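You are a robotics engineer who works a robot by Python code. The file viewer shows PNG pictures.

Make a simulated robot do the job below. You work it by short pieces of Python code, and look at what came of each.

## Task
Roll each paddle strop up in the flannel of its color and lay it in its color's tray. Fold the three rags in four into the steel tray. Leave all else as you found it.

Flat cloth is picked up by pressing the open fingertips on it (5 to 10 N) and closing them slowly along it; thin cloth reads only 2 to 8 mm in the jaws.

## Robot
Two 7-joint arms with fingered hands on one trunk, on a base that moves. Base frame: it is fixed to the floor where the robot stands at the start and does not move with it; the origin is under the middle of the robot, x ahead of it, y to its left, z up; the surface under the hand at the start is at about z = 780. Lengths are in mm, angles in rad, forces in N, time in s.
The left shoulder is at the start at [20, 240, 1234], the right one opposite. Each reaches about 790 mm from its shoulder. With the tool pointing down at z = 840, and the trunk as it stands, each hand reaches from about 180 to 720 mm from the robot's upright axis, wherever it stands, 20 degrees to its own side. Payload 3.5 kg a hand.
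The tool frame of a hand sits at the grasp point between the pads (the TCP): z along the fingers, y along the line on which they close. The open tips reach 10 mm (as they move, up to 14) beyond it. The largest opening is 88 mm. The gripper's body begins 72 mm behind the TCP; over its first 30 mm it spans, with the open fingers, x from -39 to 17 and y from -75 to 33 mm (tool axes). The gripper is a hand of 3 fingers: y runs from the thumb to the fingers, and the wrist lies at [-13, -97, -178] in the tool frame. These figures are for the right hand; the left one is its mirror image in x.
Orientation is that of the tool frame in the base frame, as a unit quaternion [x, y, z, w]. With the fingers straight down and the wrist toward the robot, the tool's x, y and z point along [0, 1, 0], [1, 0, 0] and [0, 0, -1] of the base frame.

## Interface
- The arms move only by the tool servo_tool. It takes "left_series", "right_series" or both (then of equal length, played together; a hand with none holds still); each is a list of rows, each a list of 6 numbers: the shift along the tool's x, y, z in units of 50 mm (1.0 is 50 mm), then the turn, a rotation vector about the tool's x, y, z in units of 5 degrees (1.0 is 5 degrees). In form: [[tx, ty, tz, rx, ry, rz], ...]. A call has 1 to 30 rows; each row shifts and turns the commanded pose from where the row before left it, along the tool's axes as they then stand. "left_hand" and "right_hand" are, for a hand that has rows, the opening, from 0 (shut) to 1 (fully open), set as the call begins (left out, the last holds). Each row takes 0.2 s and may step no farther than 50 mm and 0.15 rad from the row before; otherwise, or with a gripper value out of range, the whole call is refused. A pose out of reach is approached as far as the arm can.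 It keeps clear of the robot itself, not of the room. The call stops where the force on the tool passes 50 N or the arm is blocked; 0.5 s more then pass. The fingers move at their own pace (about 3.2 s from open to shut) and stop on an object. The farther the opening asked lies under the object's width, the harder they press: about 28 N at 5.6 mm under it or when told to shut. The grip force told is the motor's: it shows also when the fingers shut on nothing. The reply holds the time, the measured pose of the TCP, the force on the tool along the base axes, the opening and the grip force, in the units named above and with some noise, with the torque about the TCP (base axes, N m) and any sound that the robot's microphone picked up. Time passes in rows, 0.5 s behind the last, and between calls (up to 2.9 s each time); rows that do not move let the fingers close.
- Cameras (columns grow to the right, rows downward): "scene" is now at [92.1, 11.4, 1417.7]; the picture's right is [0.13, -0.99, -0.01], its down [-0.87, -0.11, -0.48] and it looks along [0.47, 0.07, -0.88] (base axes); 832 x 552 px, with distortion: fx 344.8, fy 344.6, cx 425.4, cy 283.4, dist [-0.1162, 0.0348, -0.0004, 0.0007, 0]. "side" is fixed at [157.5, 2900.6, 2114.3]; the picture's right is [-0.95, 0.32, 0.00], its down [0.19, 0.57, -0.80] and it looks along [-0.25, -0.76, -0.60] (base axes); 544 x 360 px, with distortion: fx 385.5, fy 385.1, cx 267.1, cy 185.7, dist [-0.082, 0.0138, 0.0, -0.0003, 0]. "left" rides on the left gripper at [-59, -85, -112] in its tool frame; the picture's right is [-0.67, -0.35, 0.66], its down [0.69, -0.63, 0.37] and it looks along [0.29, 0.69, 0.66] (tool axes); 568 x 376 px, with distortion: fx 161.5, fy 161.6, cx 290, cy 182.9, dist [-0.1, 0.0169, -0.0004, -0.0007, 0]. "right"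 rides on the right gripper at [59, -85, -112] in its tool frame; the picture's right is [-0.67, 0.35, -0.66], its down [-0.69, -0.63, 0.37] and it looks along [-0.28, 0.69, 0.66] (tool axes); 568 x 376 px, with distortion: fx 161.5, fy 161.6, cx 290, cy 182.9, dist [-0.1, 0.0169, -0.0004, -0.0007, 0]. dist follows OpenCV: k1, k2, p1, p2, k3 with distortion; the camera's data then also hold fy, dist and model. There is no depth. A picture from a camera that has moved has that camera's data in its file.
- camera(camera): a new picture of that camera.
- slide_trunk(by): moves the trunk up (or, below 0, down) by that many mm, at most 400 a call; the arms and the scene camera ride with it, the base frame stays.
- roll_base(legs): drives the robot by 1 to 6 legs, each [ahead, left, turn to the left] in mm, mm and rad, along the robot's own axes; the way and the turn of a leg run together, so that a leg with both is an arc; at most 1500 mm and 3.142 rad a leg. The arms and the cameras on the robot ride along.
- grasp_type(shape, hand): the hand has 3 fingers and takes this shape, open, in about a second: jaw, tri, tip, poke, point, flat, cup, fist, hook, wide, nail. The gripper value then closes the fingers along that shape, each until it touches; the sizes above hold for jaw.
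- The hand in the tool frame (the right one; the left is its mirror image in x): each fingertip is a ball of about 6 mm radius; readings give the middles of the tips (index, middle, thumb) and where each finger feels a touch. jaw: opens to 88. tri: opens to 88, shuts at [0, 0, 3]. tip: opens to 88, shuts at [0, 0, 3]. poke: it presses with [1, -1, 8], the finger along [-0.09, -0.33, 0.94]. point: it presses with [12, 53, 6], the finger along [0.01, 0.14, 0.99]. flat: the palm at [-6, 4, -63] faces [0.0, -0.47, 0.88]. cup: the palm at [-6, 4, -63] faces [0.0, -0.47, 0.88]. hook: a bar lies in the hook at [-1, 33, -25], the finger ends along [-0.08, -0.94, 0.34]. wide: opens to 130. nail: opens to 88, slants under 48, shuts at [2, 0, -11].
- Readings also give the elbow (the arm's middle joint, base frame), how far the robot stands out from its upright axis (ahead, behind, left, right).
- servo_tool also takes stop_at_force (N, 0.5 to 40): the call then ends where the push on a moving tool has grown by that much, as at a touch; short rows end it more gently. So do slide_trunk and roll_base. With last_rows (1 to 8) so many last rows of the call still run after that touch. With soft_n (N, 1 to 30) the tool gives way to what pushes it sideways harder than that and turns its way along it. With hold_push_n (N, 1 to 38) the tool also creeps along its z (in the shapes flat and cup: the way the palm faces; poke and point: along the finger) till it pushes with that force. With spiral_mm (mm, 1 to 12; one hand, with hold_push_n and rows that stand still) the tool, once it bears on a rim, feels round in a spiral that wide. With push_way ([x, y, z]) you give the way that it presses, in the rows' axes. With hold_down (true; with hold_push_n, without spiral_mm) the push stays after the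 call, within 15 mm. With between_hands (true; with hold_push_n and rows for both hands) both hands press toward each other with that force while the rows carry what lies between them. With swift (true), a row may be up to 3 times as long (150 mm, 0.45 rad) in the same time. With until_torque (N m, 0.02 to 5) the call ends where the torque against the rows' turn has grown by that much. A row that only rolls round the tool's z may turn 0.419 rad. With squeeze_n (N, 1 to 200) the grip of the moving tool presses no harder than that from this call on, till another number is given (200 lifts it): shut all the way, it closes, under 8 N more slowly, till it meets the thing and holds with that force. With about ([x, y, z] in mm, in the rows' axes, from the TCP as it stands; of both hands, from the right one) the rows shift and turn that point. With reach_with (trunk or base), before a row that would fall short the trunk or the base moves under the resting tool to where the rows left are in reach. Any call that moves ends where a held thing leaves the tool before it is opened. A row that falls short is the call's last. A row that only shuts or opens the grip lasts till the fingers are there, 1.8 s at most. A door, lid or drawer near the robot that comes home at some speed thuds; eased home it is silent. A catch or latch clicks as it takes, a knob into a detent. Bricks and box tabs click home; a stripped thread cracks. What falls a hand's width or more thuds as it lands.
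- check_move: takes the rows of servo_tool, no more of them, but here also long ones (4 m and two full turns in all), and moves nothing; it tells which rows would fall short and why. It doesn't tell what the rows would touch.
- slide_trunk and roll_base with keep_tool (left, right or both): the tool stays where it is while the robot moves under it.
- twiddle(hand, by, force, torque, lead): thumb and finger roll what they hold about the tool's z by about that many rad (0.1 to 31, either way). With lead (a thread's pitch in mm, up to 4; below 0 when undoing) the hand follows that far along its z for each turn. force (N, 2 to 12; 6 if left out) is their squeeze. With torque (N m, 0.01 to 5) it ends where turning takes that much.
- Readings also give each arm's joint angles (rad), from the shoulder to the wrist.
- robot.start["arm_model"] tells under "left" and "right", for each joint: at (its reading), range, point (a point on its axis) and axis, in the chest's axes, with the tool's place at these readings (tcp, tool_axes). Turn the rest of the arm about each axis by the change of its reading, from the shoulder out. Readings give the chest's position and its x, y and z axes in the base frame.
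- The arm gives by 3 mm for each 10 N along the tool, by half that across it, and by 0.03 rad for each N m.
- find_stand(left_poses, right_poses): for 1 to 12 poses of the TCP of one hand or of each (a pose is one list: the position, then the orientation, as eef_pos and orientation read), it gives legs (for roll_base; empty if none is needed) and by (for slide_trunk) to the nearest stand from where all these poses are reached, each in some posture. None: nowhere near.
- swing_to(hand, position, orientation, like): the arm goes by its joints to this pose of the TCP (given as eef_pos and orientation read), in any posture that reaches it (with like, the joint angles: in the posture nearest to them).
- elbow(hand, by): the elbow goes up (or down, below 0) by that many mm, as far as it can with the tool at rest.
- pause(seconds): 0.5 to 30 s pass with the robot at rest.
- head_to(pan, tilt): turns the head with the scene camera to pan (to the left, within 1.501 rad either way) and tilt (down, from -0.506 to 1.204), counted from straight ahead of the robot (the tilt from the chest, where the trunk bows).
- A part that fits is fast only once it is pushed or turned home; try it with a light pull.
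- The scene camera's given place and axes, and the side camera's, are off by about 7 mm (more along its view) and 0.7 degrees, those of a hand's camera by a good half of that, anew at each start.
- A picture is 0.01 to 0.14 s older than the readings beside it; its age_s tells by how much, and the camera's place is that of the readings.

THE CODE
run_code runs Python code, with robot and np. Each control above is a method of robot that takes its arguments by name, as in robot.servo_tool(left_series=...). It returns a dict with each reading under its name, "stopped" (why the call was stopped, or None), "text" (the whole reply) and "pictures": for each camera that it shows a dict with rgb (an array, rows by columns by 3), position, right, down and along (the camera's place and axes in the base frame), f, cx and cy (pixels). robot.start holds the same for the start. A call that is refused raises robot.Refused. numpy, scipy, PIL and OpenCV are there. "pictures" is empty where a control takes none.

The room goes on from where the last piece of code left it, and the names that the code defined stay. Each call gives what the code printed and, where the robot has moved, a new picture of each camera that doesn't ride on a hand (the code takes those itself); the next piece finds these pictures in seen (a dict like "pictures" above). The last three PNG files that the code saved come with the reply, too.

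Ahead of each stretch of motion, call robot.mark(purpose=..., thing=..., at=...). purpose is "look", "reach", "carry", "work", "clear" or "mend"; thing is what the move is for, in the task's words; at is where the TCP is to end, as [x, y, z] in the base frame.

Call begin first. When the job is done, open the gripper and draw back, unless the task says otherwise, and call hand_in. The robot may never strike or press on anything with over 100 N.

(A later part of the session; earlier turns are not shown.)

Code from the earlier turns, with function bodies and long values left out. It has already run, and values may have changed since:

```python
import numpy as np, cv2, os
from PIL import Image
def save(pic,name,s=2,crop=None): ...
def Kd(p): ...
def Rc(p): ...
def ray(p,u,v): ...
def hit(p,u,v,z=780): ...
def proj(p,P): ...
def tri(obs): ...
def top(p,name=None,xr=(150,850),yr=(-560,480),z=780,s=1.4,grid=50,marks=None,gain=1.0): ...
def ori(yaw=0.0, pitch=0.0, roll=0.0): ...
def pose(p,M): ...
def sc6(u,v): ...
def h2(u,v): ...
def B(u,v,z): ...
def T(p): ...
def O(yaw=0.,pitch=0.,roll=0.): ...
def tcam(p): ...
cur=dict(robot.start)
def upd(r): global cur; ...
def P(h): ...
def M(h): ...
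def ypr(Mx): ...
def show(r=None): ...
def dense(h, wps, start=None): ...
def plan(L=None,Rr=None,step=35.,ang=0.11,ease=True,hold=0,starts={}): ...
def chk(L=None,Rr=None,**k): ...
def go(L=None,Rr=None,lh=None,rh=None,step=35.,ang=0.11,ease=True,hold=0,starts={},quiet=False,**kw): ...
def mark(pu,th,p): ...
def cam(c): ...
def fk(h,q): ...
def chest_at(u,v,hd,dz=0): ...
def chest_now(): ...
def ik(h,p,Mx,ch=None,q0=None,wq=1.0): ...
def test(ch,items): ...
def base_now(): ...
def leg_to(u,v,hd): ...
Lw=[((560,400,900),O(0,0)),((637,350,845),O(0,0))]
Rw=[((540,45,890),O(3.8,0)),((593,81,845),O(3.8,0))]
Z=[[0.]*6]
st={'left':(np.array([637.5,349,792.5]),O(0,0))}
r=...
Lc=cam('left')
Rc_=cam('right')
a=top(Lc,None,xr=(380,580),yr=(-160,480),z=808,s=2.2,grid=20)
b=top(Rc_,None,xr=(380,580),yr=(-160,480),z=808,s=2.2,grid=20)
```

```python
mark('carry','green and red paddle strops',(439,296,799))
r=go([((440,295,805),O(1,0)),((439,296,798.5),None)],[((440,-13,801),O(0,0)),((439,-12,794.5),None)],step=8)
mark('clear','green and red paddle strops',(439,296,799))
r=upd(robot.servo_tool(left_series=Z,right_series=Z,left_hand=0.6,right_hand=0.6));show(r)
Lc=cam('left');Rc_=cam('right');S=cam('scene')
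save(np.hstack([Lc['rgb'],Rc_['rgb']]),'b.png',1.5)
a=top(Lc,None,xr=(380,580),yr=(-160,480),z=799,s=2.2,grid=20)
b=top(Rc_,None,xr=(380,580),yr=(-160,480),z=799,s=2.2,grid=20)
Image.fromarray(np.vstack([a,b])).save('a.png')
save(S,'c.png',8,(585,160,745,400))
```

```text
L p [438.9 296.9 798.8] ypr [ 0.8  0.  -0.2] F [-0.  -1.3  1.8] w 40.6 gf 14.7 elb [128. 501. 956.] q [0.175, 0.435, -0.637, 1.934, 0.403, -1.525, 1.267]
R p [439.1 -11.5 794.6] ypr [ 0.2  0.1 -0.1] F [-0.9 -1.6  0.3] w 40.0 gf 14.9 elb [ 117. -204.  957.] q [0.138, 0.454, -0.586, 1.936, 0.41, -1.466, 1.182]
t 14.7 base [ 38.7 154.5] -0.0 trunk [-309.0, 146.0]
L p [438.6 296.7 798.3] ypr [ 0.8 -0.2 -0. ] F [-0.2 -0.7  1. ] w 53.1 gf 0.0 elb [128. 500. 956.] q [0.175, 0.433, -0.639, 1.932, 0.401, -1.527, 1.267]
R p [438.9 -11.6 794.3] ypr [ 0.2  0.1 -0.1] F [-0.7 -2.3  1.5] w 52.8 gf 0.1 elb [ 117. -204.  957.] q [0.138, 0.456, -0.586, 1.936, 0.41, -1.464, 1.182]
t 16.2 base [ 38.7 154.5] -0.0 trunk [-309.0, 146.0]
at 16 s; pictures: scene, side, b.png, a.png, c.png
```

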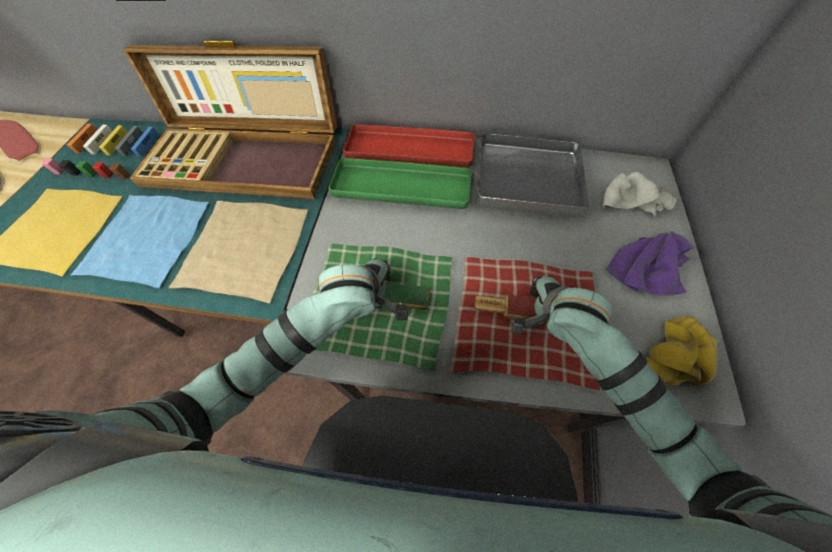

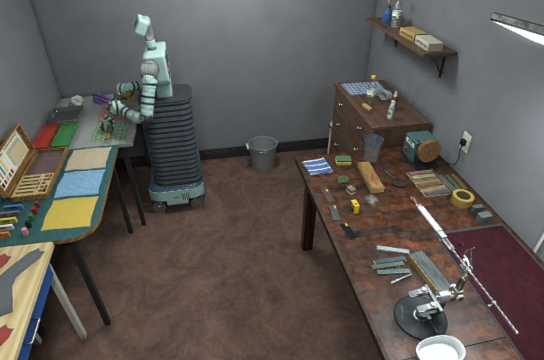

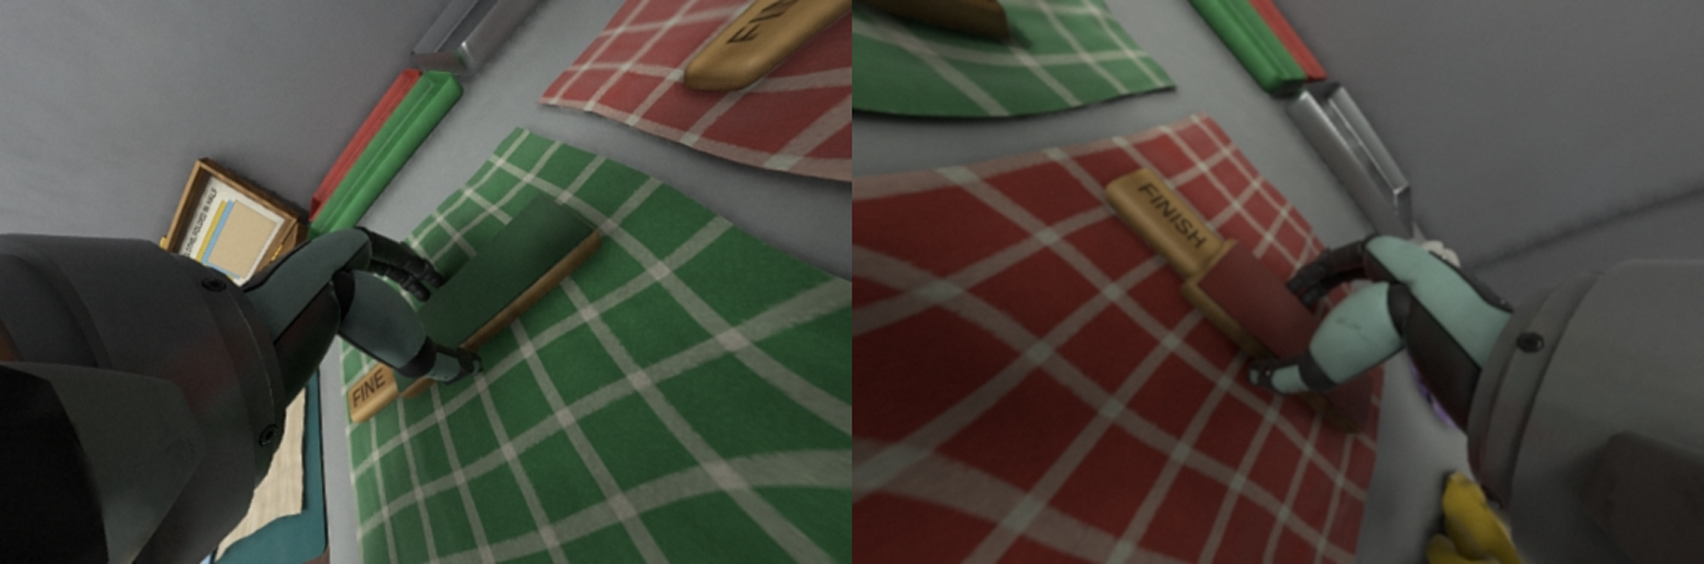

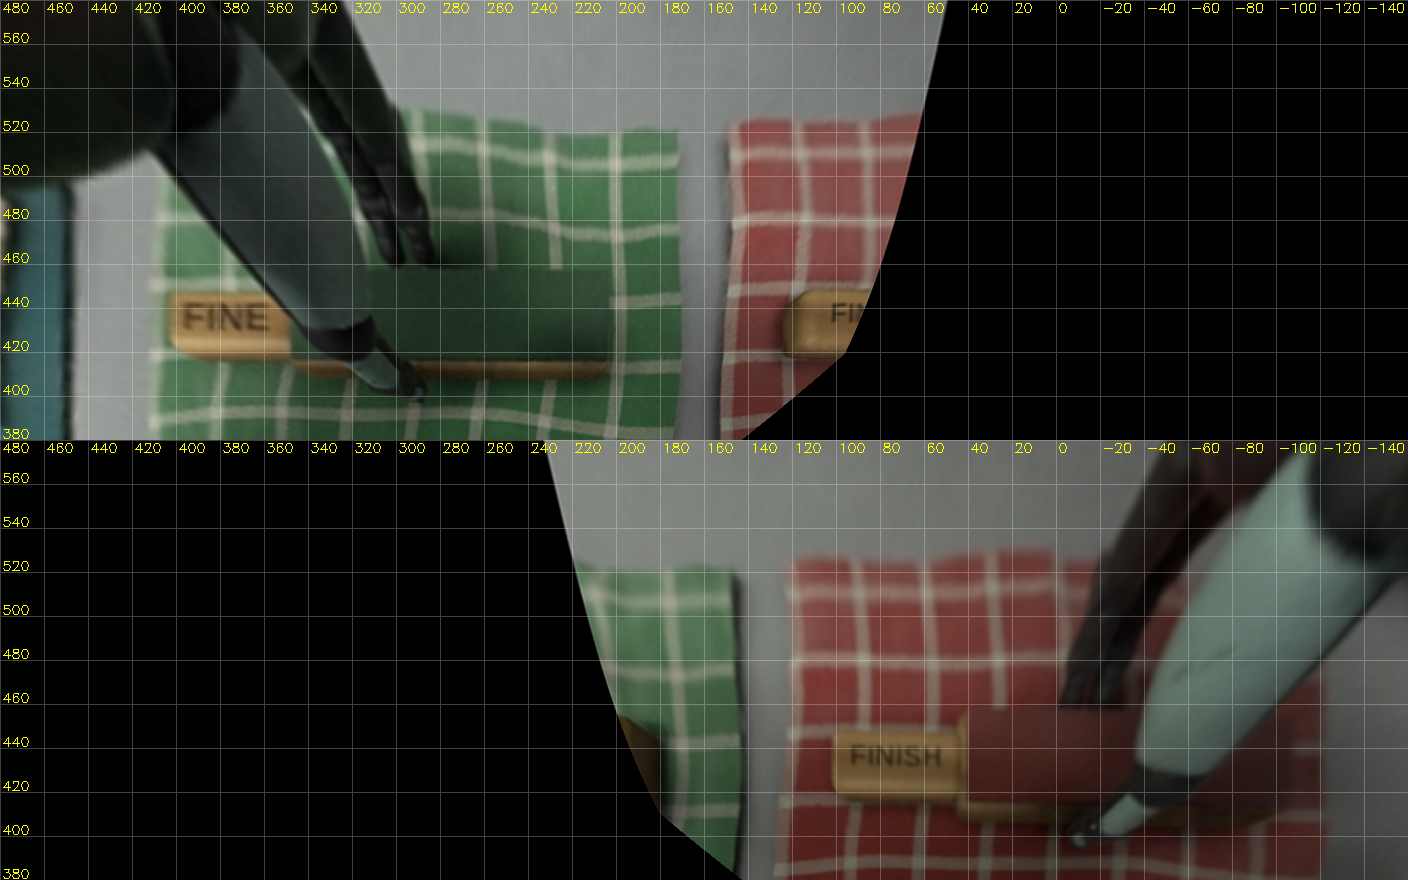

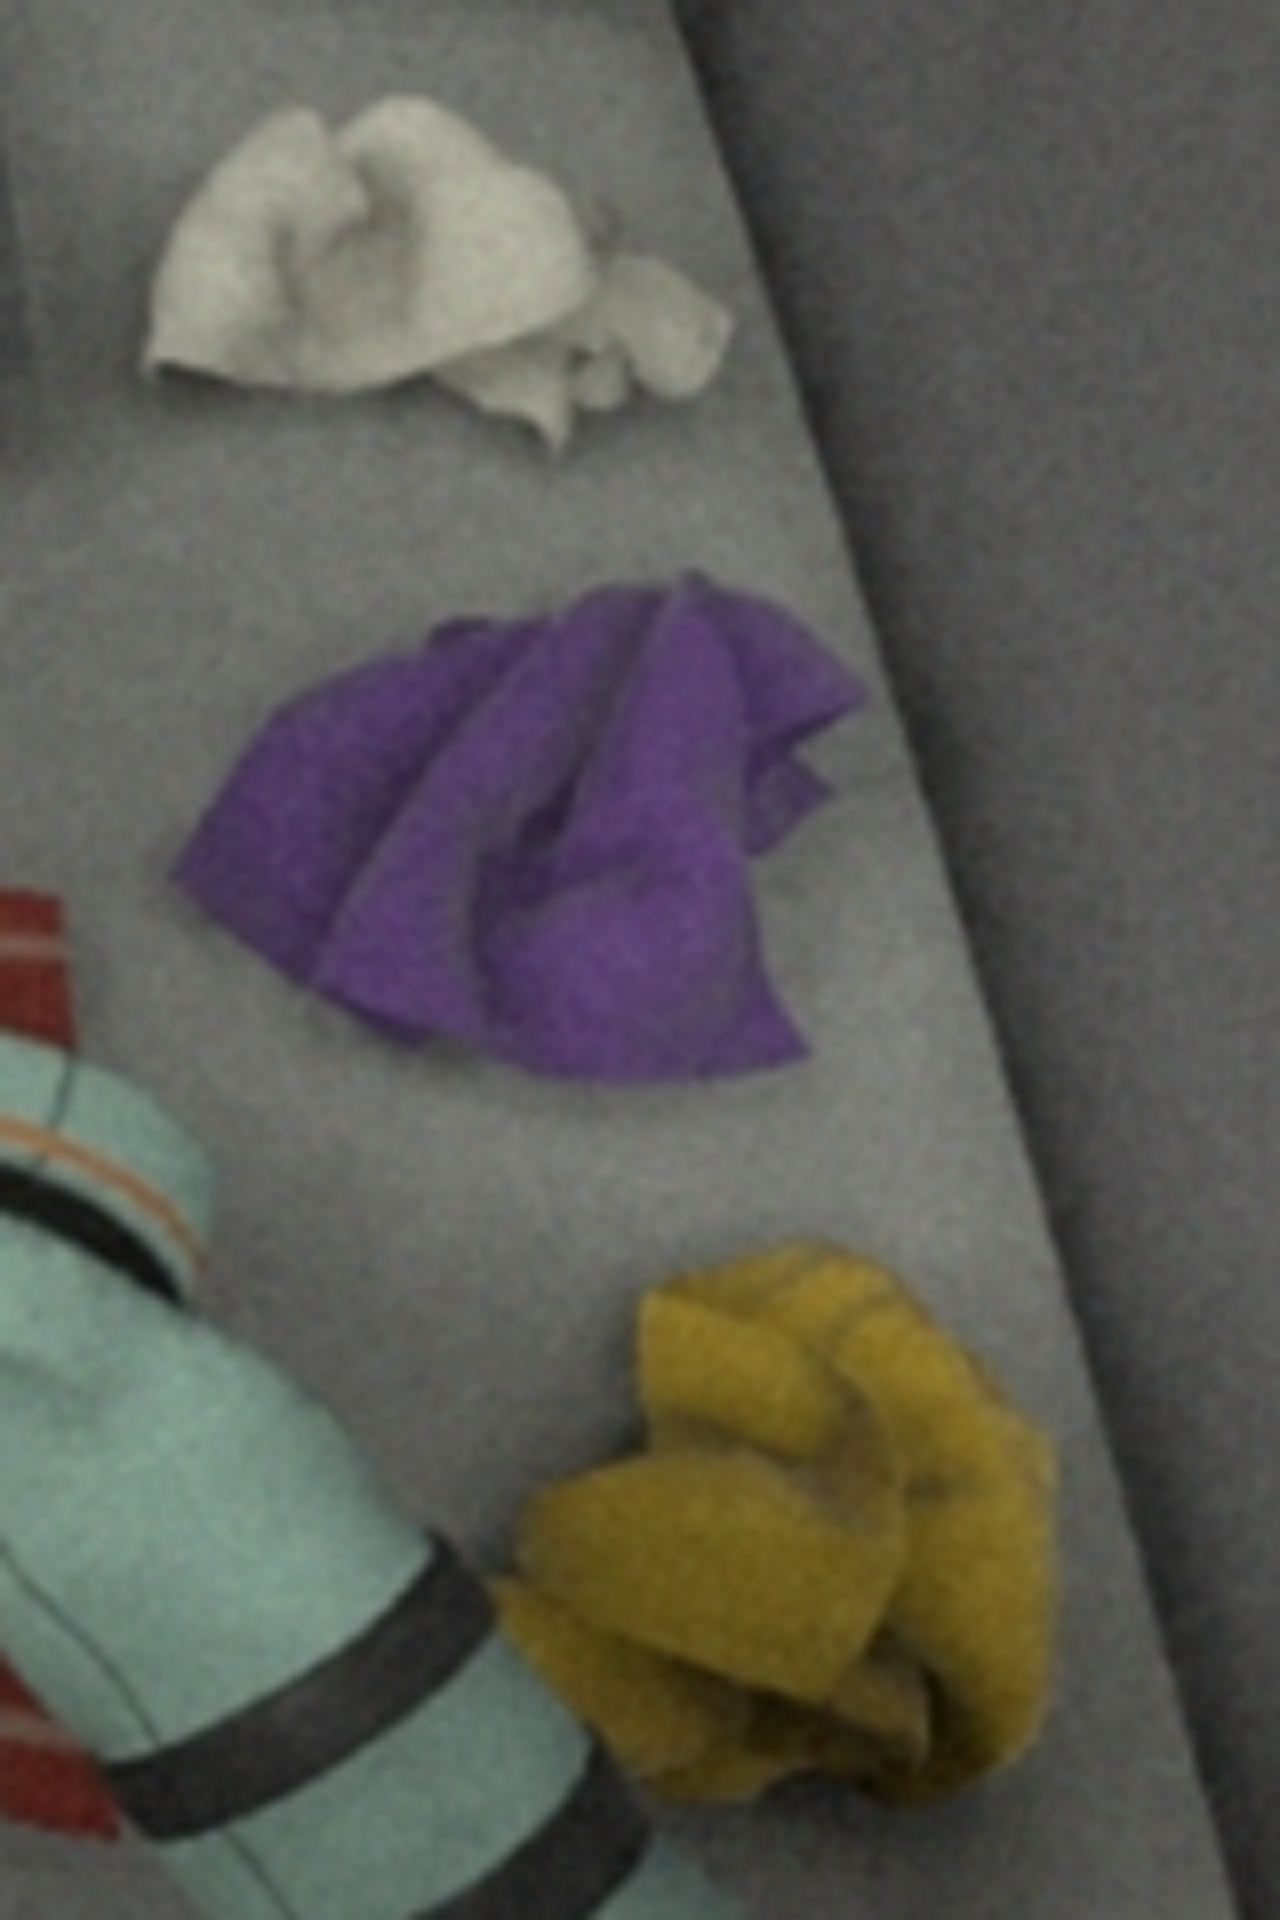

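```python
Lw=[((440,294,825),O(0,0)),((490,180,845),None),((525,88,815),None)]
Rw=[((440,-14,822),O(0,0)),((490,-65,838),None),((521,-92,815),None)]
print(chk(Lw+[((525,88,790),None)],Rw+[((521,-92,790),None)]))
mark('reach','red flannel, far edge',(523,0,815))
r=go(Lw,Rw)
Lc=cam('left');Rc_=cam('right');S=cam('scene')
def hands(name='b.png',s=1.5,gain=1.25):
    global Lc,Rc_
    Lc=cam('left');Rc_=cam('right')
    save(np.clip(np.hstack([Lc['rgb'],Rc_['rgb']])*gain,0,255).astype(np.uint8),name,s)
hands()
a=top(Lc,None,xr=(420,600),yr=(-180,200),z=782,s=3,grid=20)
b=top(Rc_,None,xr=(420,600),yr=(-180,200),z=782,s=3,grid=20)
Image.fromarray(np.vstack([a,b])).save('a.png')
```

```text
every row is in reach
left fingertips at the last pose, as now bent (base frame): [[565.0, 9.0, 786.0], [566.0, 24.0, 787.0], [500.0, 22.0, 788.0]]
right fingertips at the last pose, as now bent (base frame): [[536.0, -160.0, 786.0], [534.0, -175.0, 786.0], [471.0, -156.0, 788.0]]
L p [525.7  87.9 814.2] ypr [ 0.4 -0.2 -0. ] F [-1.   0.9  0.3] w 53.1 gf 0.1 elb [ 263.  337. 1002.] q [0.719, -0.03, -0.852, 1.223, 0.375, -1.546, 1.531]
R p [521.  -92.9 814.7] ypr [-0.3 -0.2 -0. ] F [-0.9 -1.6  1.3] w 52.5 gf 0.1 elb [ 167. -236.  986.] q [0.293, 0.574, -0.424, 1.733, 0.649, -1.337, 0.976]
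t 18.6 base [ 38.7 154.5] -0.0 trunk [-309.0, 146.0]
at 19 s; pictures: scene, side, b.png, a.png
```

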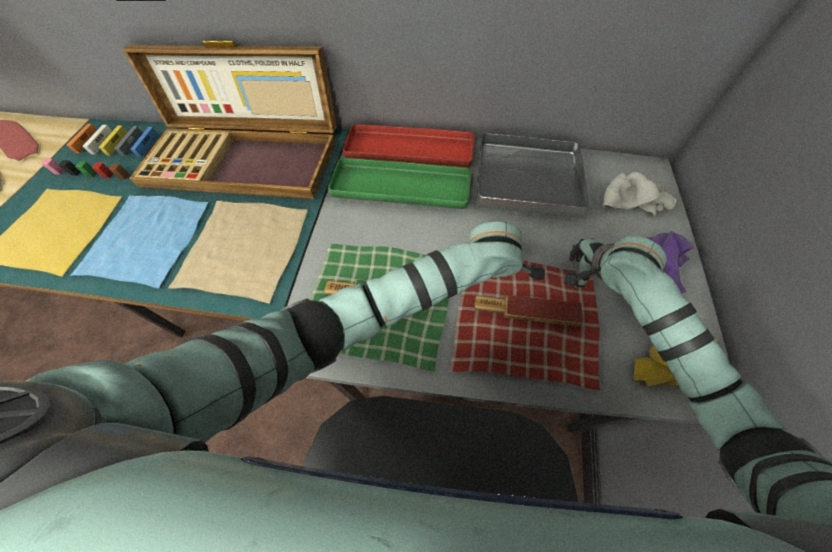

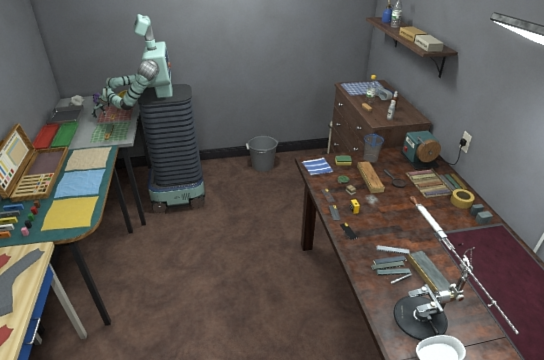

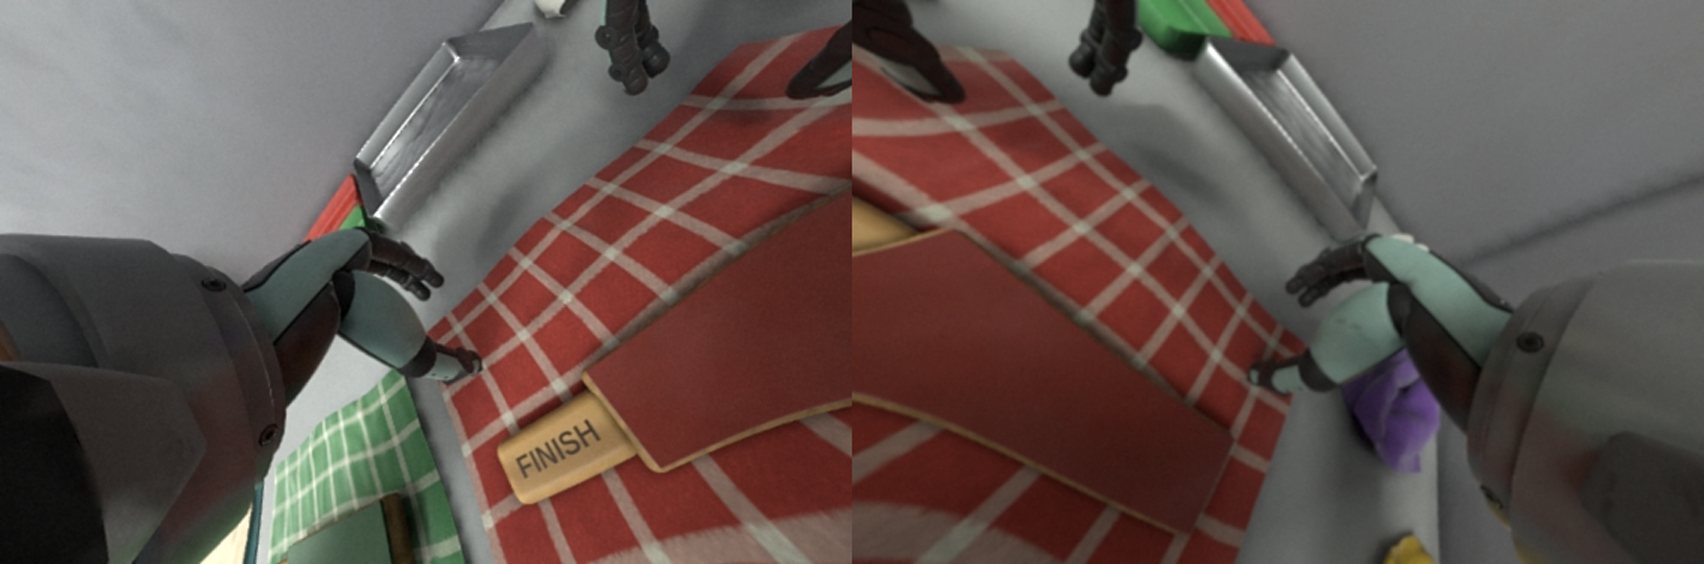

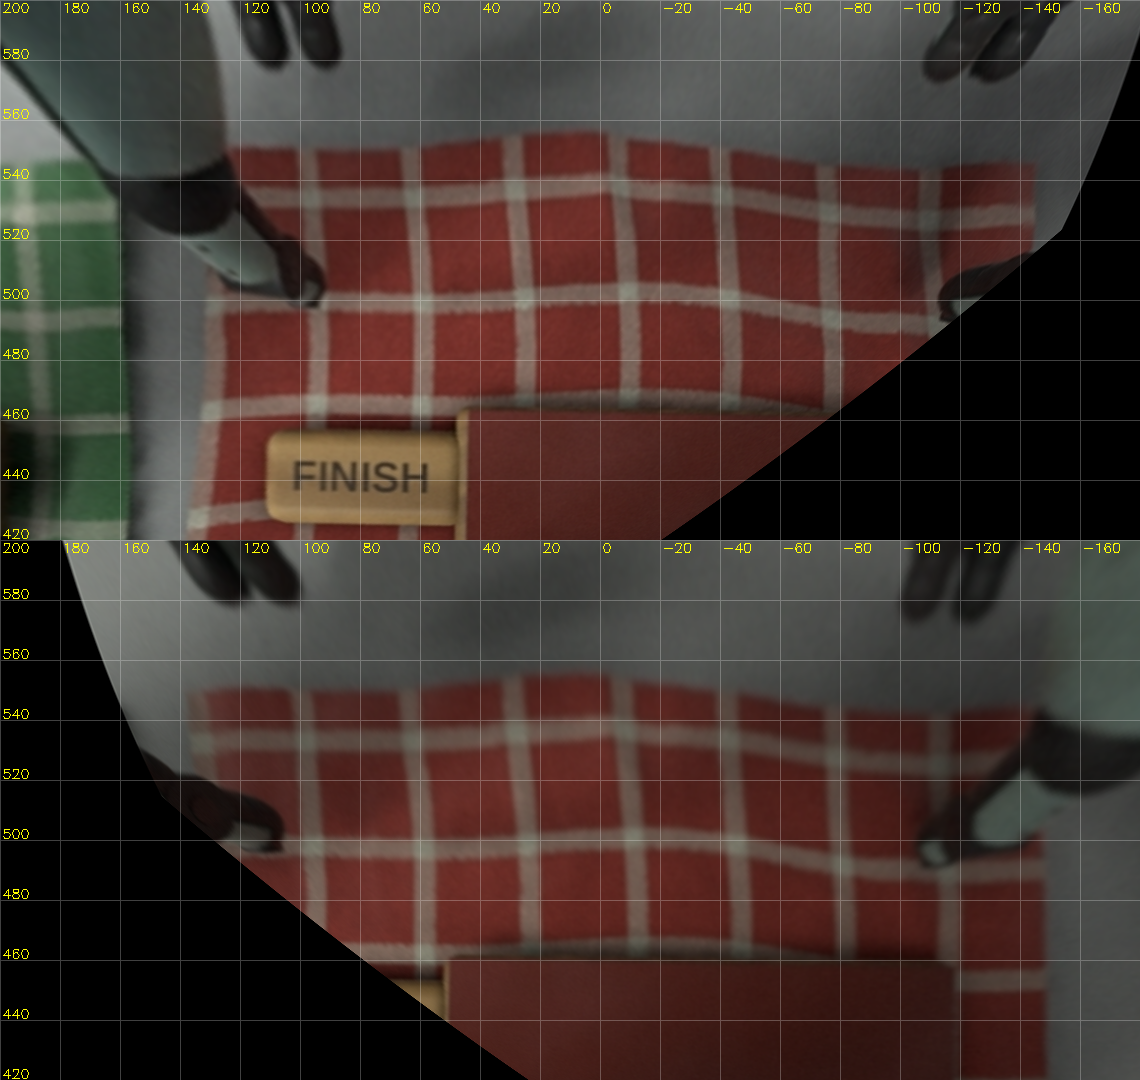

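```python
mark('reach','red flannel, far edge',(521,0,790))
r=go([((524,88,794),O(0,0))],[((517,-92,794),O(0,0))],lh=0.36,rh=0.36,step=8)
mark('work','red flannel, far edge',(521,0,790))
r=upd(robot.servo_tool(left_series=Z*4,right_series=Z*4,hold_push_n=7));show(r);print(cur['left_fingertips'],cur['right_fingertips'])
hands('a.png')
r=upd(robot.servo_tool(left_series=Z*8,right_series=Z*8,hold_push_n=7,left_hand=0.,right_hand=0.,squeeze_n=20));show(r);print(r['text'][:1200])
hands('b.png')
```

```text
L p [524.6  88.7 794.5] ypr [-0.3 -0.2  0.2] F [-0.9  0.7  1.3] w 32.6 gf 0.0 elb [ 261.  336. 1001.] q [0.714, -0.031, -0.878, 1.166, 0.346, -1.47, 1.524]
R p [517.  -91.2 794.9] ypr [ 0.2 -0.2 -0. ] F [-0.6 -1.4  0.2] w 32.0 gf 0.1 elb [ 162. -233.  983.] q [0.278, 0.562, -0.447, 1.693, 0.604, -1.265, 0.951]
t 20.6 base [ 38.7 154.5] -0.0 trunk [-309.0, 146.0]
L p [523.7  88.3 790.2] ypr [-0.3  0.2  0.1] F [0.5 1.6 6.9] w 33.0 gf 0.0 elb [ 261.  335. 1001.] q [0.714, -0.033, -0.888, 1.147, 0.33, -1.447, 1.527]
R p [516.4 -91.1 790.1] ypr [0.1 0.2 0.1] F [-0.9 -2.5  6.9] w 32.6 gf 0.1 elb [ 161. -232.  982.] q [0.274, 0.559, -0.452, 1.676, 0.586, -1.239, 0.946]
t 21.9 base [ 38.7 154.5] -0.0 trunk [-309.0, 146.0]
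[[-5.8, 22.6, 2.7], [10.1, 20.5, 2.7], [-0.7, -22.3, 1.7]] [[4.5, 22.5, 3.1], [-8.7, 21.6, 3.2], [0.3, -21.9, 2.0]]
L p [523.8  87.7 790.8] ypr [-0.3 -0.   0. ] F [-0.5 -0.9  7.9] w 0.0 gf 20.6 elb [ 261.  333. 1001.] q [0.717, -0.037, -0.883, 1.141, 0.335, -1.445, 1.522]
R p [516.6 -90.8 791. ] ypr [ 0.2 -0.   0.2] F [-0.6 -1.5  7.5] w 0.0 gf 19.6 elb [ 162. -232.  982.] q [0.278, 0.559, -0.452, 1.672, 0.593, -1.244, 0.944]
t 25.6 base [ 38.7 154.5] -0.0 trunk [-309.0, 146.0]
t: 25.6
left_eef_pos: [530.8, 17.7, 790.8]
left_orientation: [0.754, 0.657, 0.0, 0.0]
left_ft_force: [-0.6, -0.8, 7.9]
left_mean force: [-1.06, -1.32, 6.71]
left_moment: [-0.05, 0.18, 0.11]
left_grip_width: 0.0
left_grip_force: 20.6
left_shape: jaw
left_fingertips: [[-6.0, 0.8, 3.4], [8.1, -0.6, 2.2], [0.8, -6.5, 2.9]]
left_touch: [-, -, [-1.9, -10.6, 9.8]]
left_joint angles: [0.717, -0.037, -0.883, 1.141, 0.335, -1.445, 1.522]
left_elbow: [303.0, 296.0, 1001.0]
right_eef_pos: [500.1, -158.3, 791.0]
right_orientation: [0.751, 0.66, 0.001, -0.001]
right_ft_force: [-0.8, -1.4, 7.5]
right_mean force: [-0.89, -1.11, 6.53]
right_moment: [0.18, -0.19, 0.21]
right_grip_width: 0.0
right_grip_force: 19.6
right_shape: jaw
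right_fingertips: [[6.5, 2.2, 2.3], [-8.0, 0.2, 3.6], [0.2, -7.8, 4.2]]
right_touch: [-, -, [4.0, -11.0, 11.7]]
right_joint angles: [0.278, 0.559, -0.452, 1.672, 0.593, -1.244, 0.944]
right_elbow: [130.0, -251.0, 982.0]
left joints allow a turn about the tool's z of: [1.745, -0.349]
right joints allow a turn about the tool's z of: [2.269, -2.443]
trunk travel left (down, up): [-309.0, 146.0]
robot x, y, heading: [58.8, 148.0, -0.133]
stands out: [520.0, 260.0, 310.0, 460.0]
at 26 s; pictures: scene, side, a.png, b.png
```

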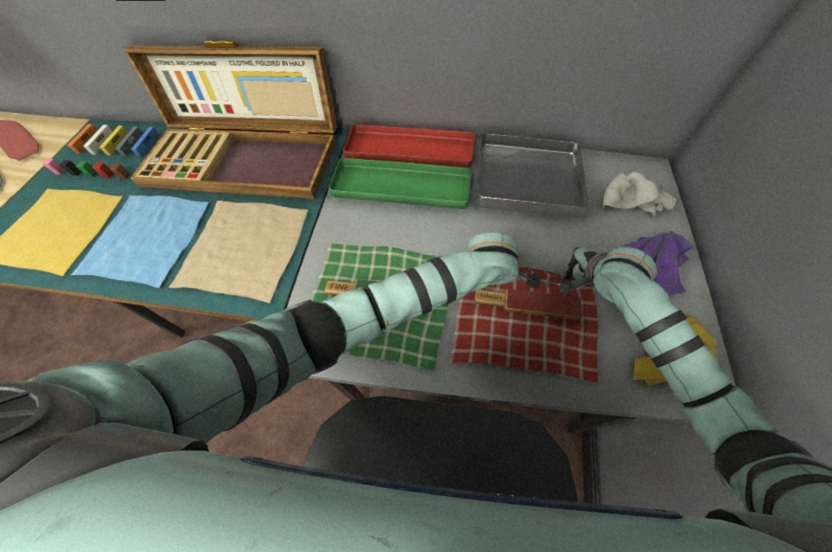

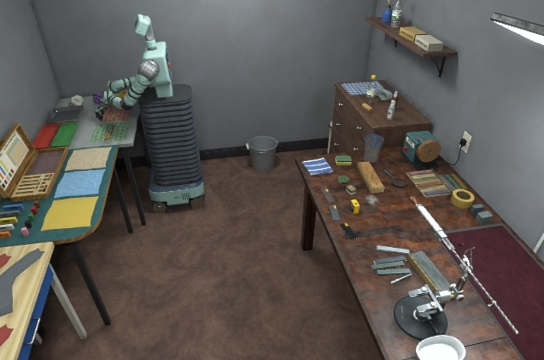

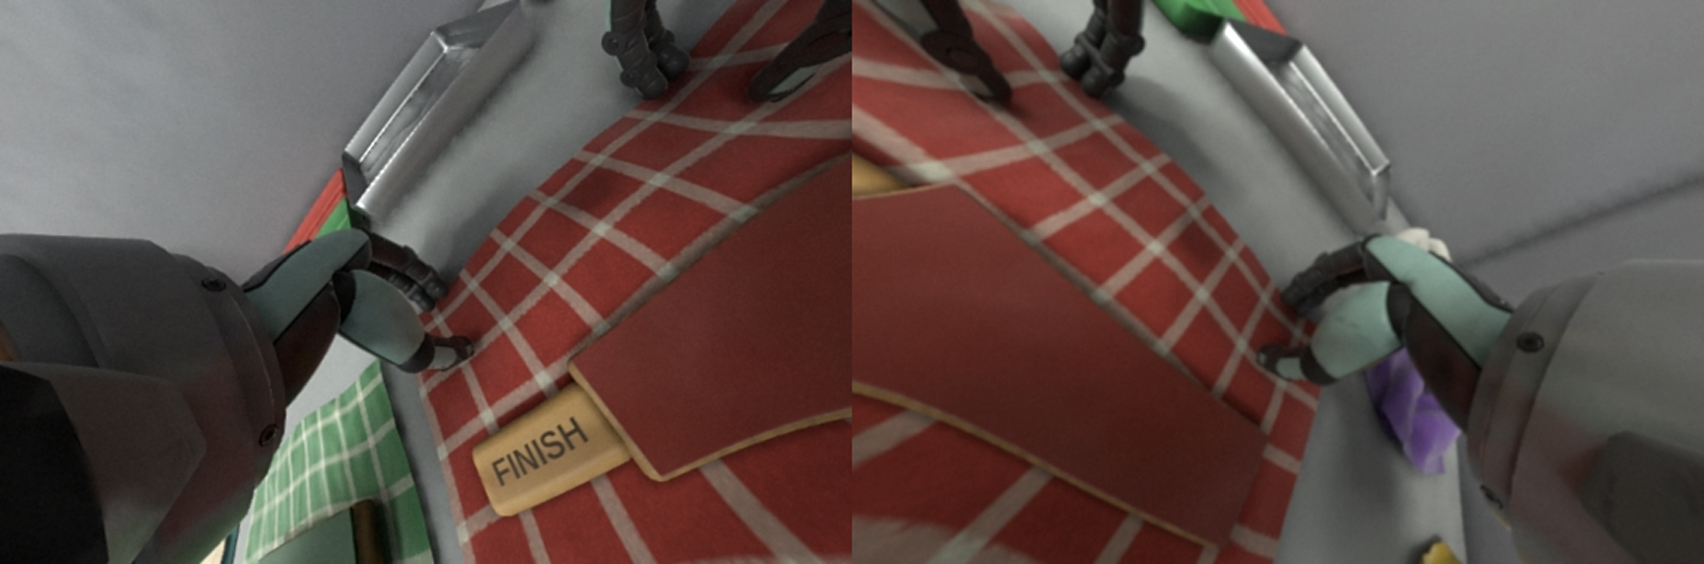

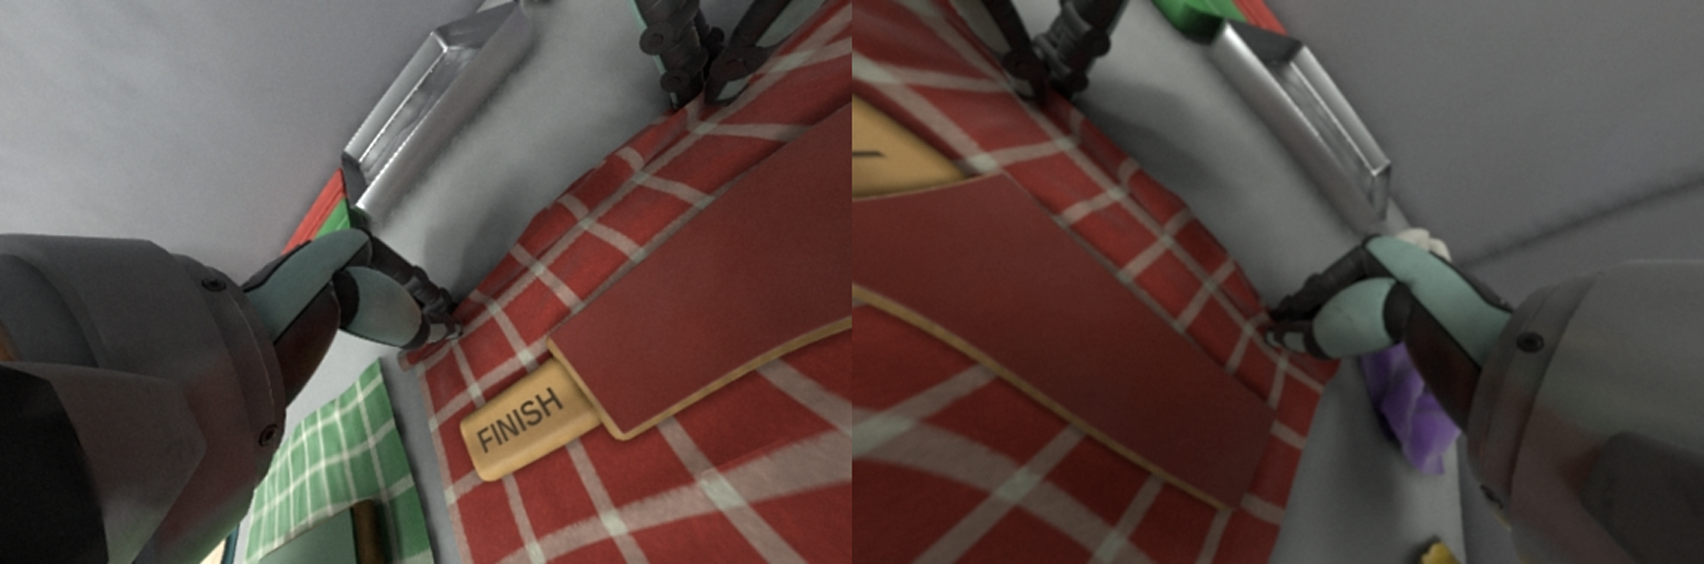

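```python
a=top(Lc,None,xr=(400,580),yr=(-180,200),z=798,s=3,grid=20)
Lw=[((517,88,808),O(0,4)),((497,88,826),O(0,10))]
Rw=[((511,-91,808),O(0,4)),((493,-91,824),O(0,10))]
print(chk(Lw+[((465,88,832),O(0,18)),((435,88,818),O(0,25))],Rw+[((465,-91,832),O(0,18)),((435,-91,818),O(0,25))]))
mark('work','red flannel, first turn over the strop',(495,0,825))
st={'left':(P('left')-[0,0,2],O(0,0)),'right':(P('right')-[0,0,2],O(0,0))}
r=go(Lw,Rw,step=10,starts=st)
hands('b.png');S=cam('scene');save(S,'c.png',7,(430,220,640,400))
Image.fromarray(a).save('a.png')
```

```text
every row is in reach
left fingertips at the last pose, as now bent (base frame): [[445.0, 24.0, 812.0], [445.0, 38.0, 811.0], [438.0, 32.0, 809.0]]
right fingertips at the last pose, as now bent (base frame): [[423.0, -143.0, 811.0], [417.0, -157.0, 811.0], [414.0, -146.0, 807.0]]
L p [496.7  88.8 825.6] ypr [-0.3 10.3  0.1] F [ 0.  -1.8 -0.6] w 0.0 gf 19.6 elb [231. 355. 977.] q [0.583, 0.01, -0.944, 1.433, 0.148, -1.58, 1.627]
R p [492.5 -91.3 822.9] ypr [0.3 9.9 0.1] F [-1.  -0.7 -1.6] w 0.0 gf 19.9 elb [ 114. -243.  976.] q [0.12, 0.585, -0.415, 1.902, 0.403, -1.169, 0.995]
t 29.0 base [ 38.7 154.5] -0.0 trunk [-309.0, 146.0]
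at 29 s; pictures: scene, side, b.png, c.png, a.png
```

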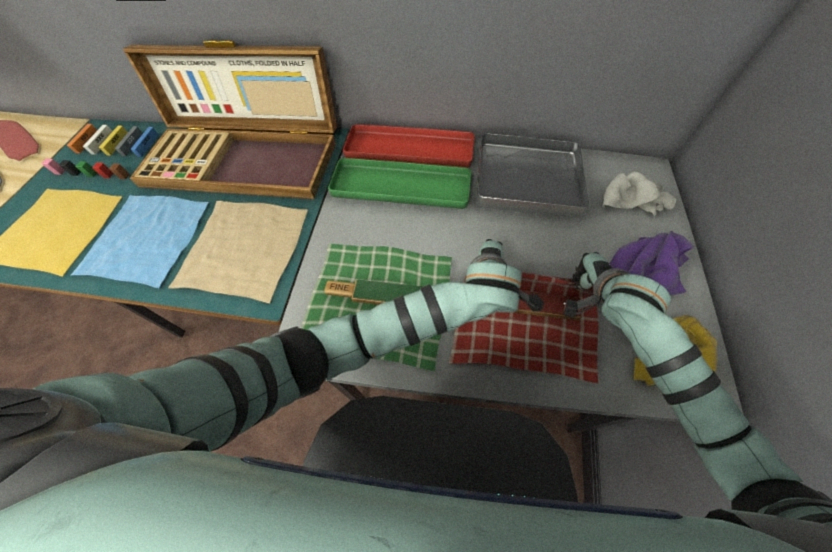

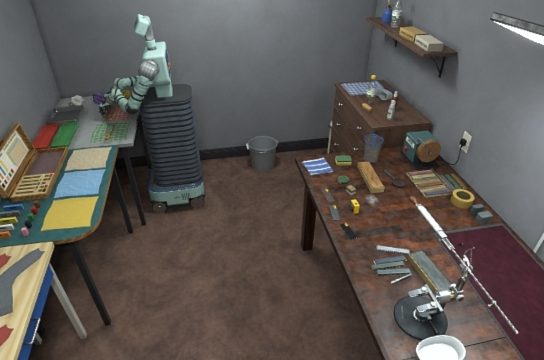

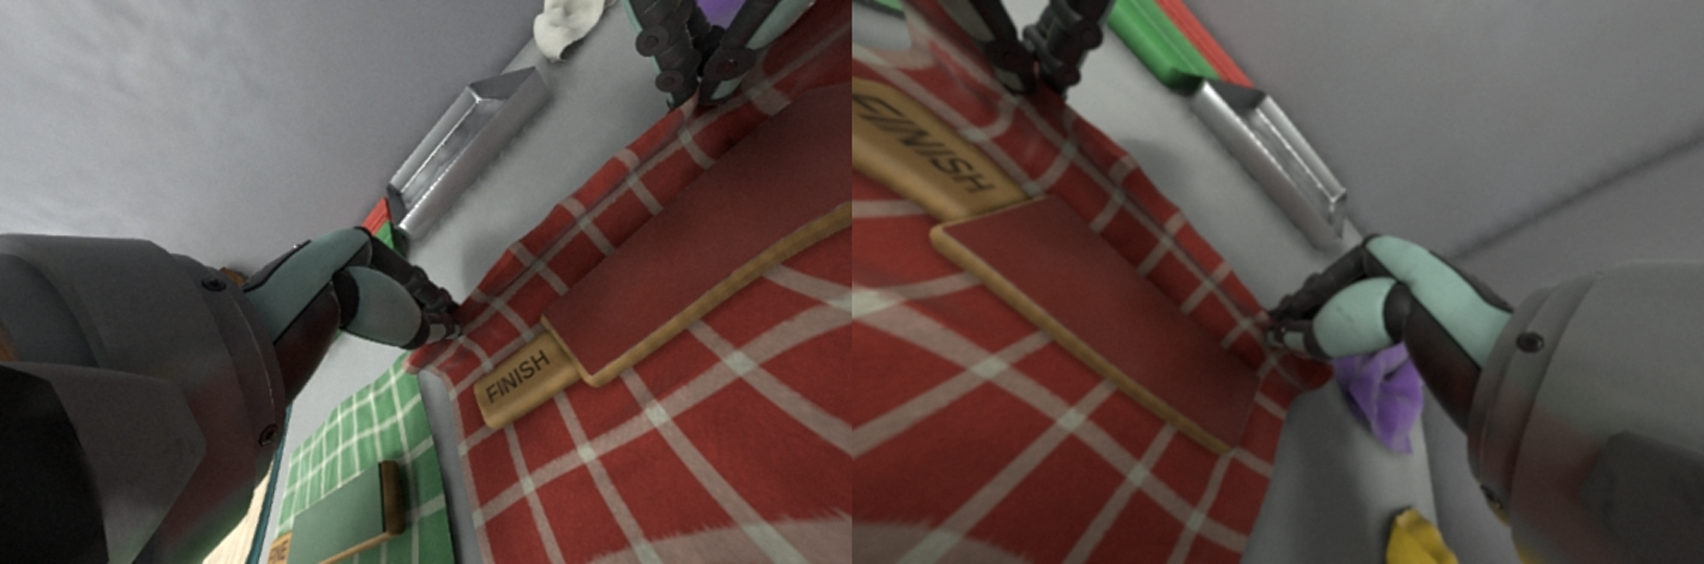

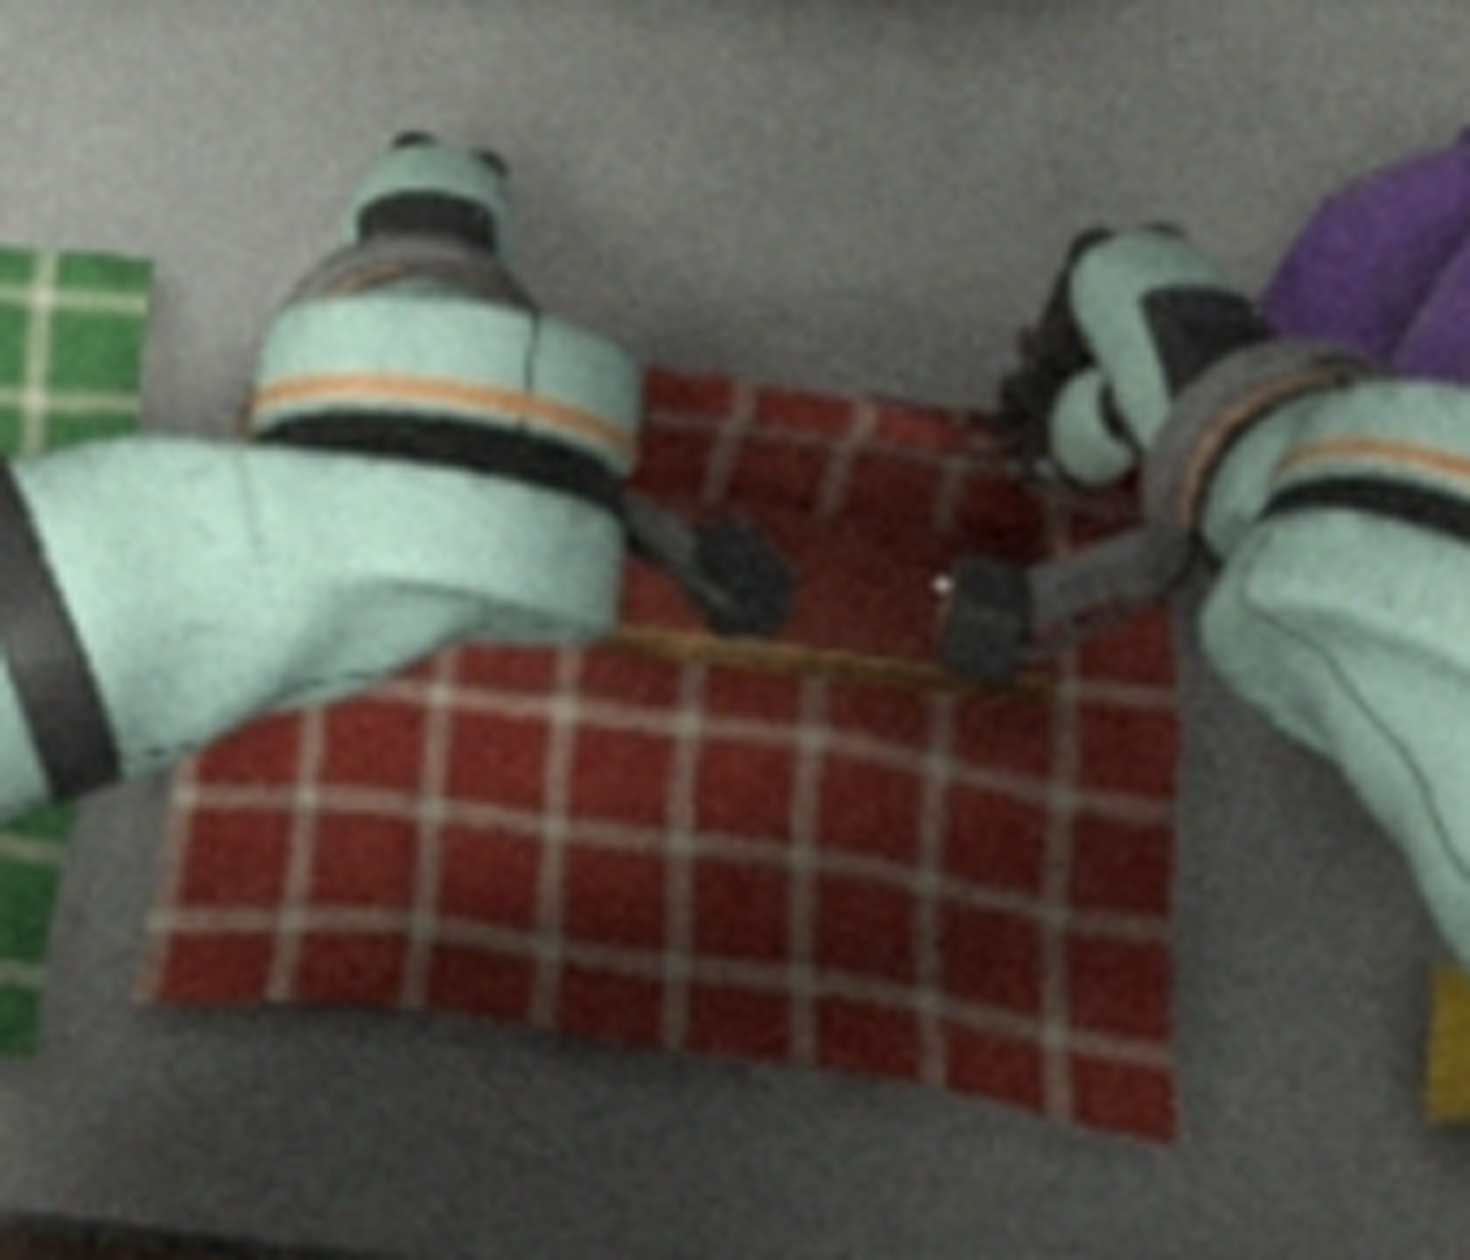

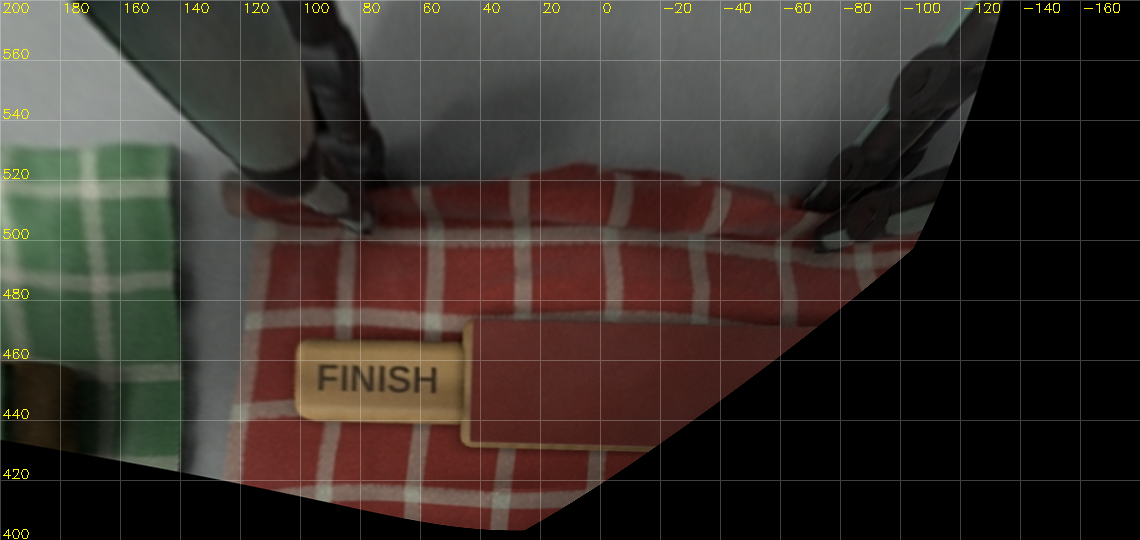

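```python
Lw=[((468,88,831),O(0,18)),((438,88,819),O(0,27))]
Rw=[((468,-91,829),O(0,18)),((438,-91,819),O(0,27))]
mark('work','red flannel, first turn over the strop',(438,0,819))
r=go(Lw,Rw,step=12)
def view(box=(430,220,640,400),s=7,name='c.png',gain=1.2):
    global S
    S=cam('scene');save(np.clip(S['rgb']*gain,0,255).astype(np.uint8),name,s,box)
hands('b.png',gain=1.6);view()
```

```text
L p [438.4  87.4 818.6] ypr [ 0.1 26.8 -0.1] F [-0.6 -2.5  0.6] w 0.0 gf 20.2 elb [185. 375. 952.] q [0.422, 0.059, -1.183, 1.546, -0.265, -1.609, 1.899]
R p [438.5 -90.9 818.5] ypr [-0.2 26.9  0. ] F [-1.5 -0.7  2.5] w 0.0 gf 19.3 elb [  12. -222.  966.] q [-0.206, 0.499, -0.391, 2.011, -0.229, -0.738, 1.072]
t 31.1 base [ 38.7 154.5] -0.0 trunk [-309.0, 146.0]
at 31 s; pictures: scene, side, b.png, c.png
```

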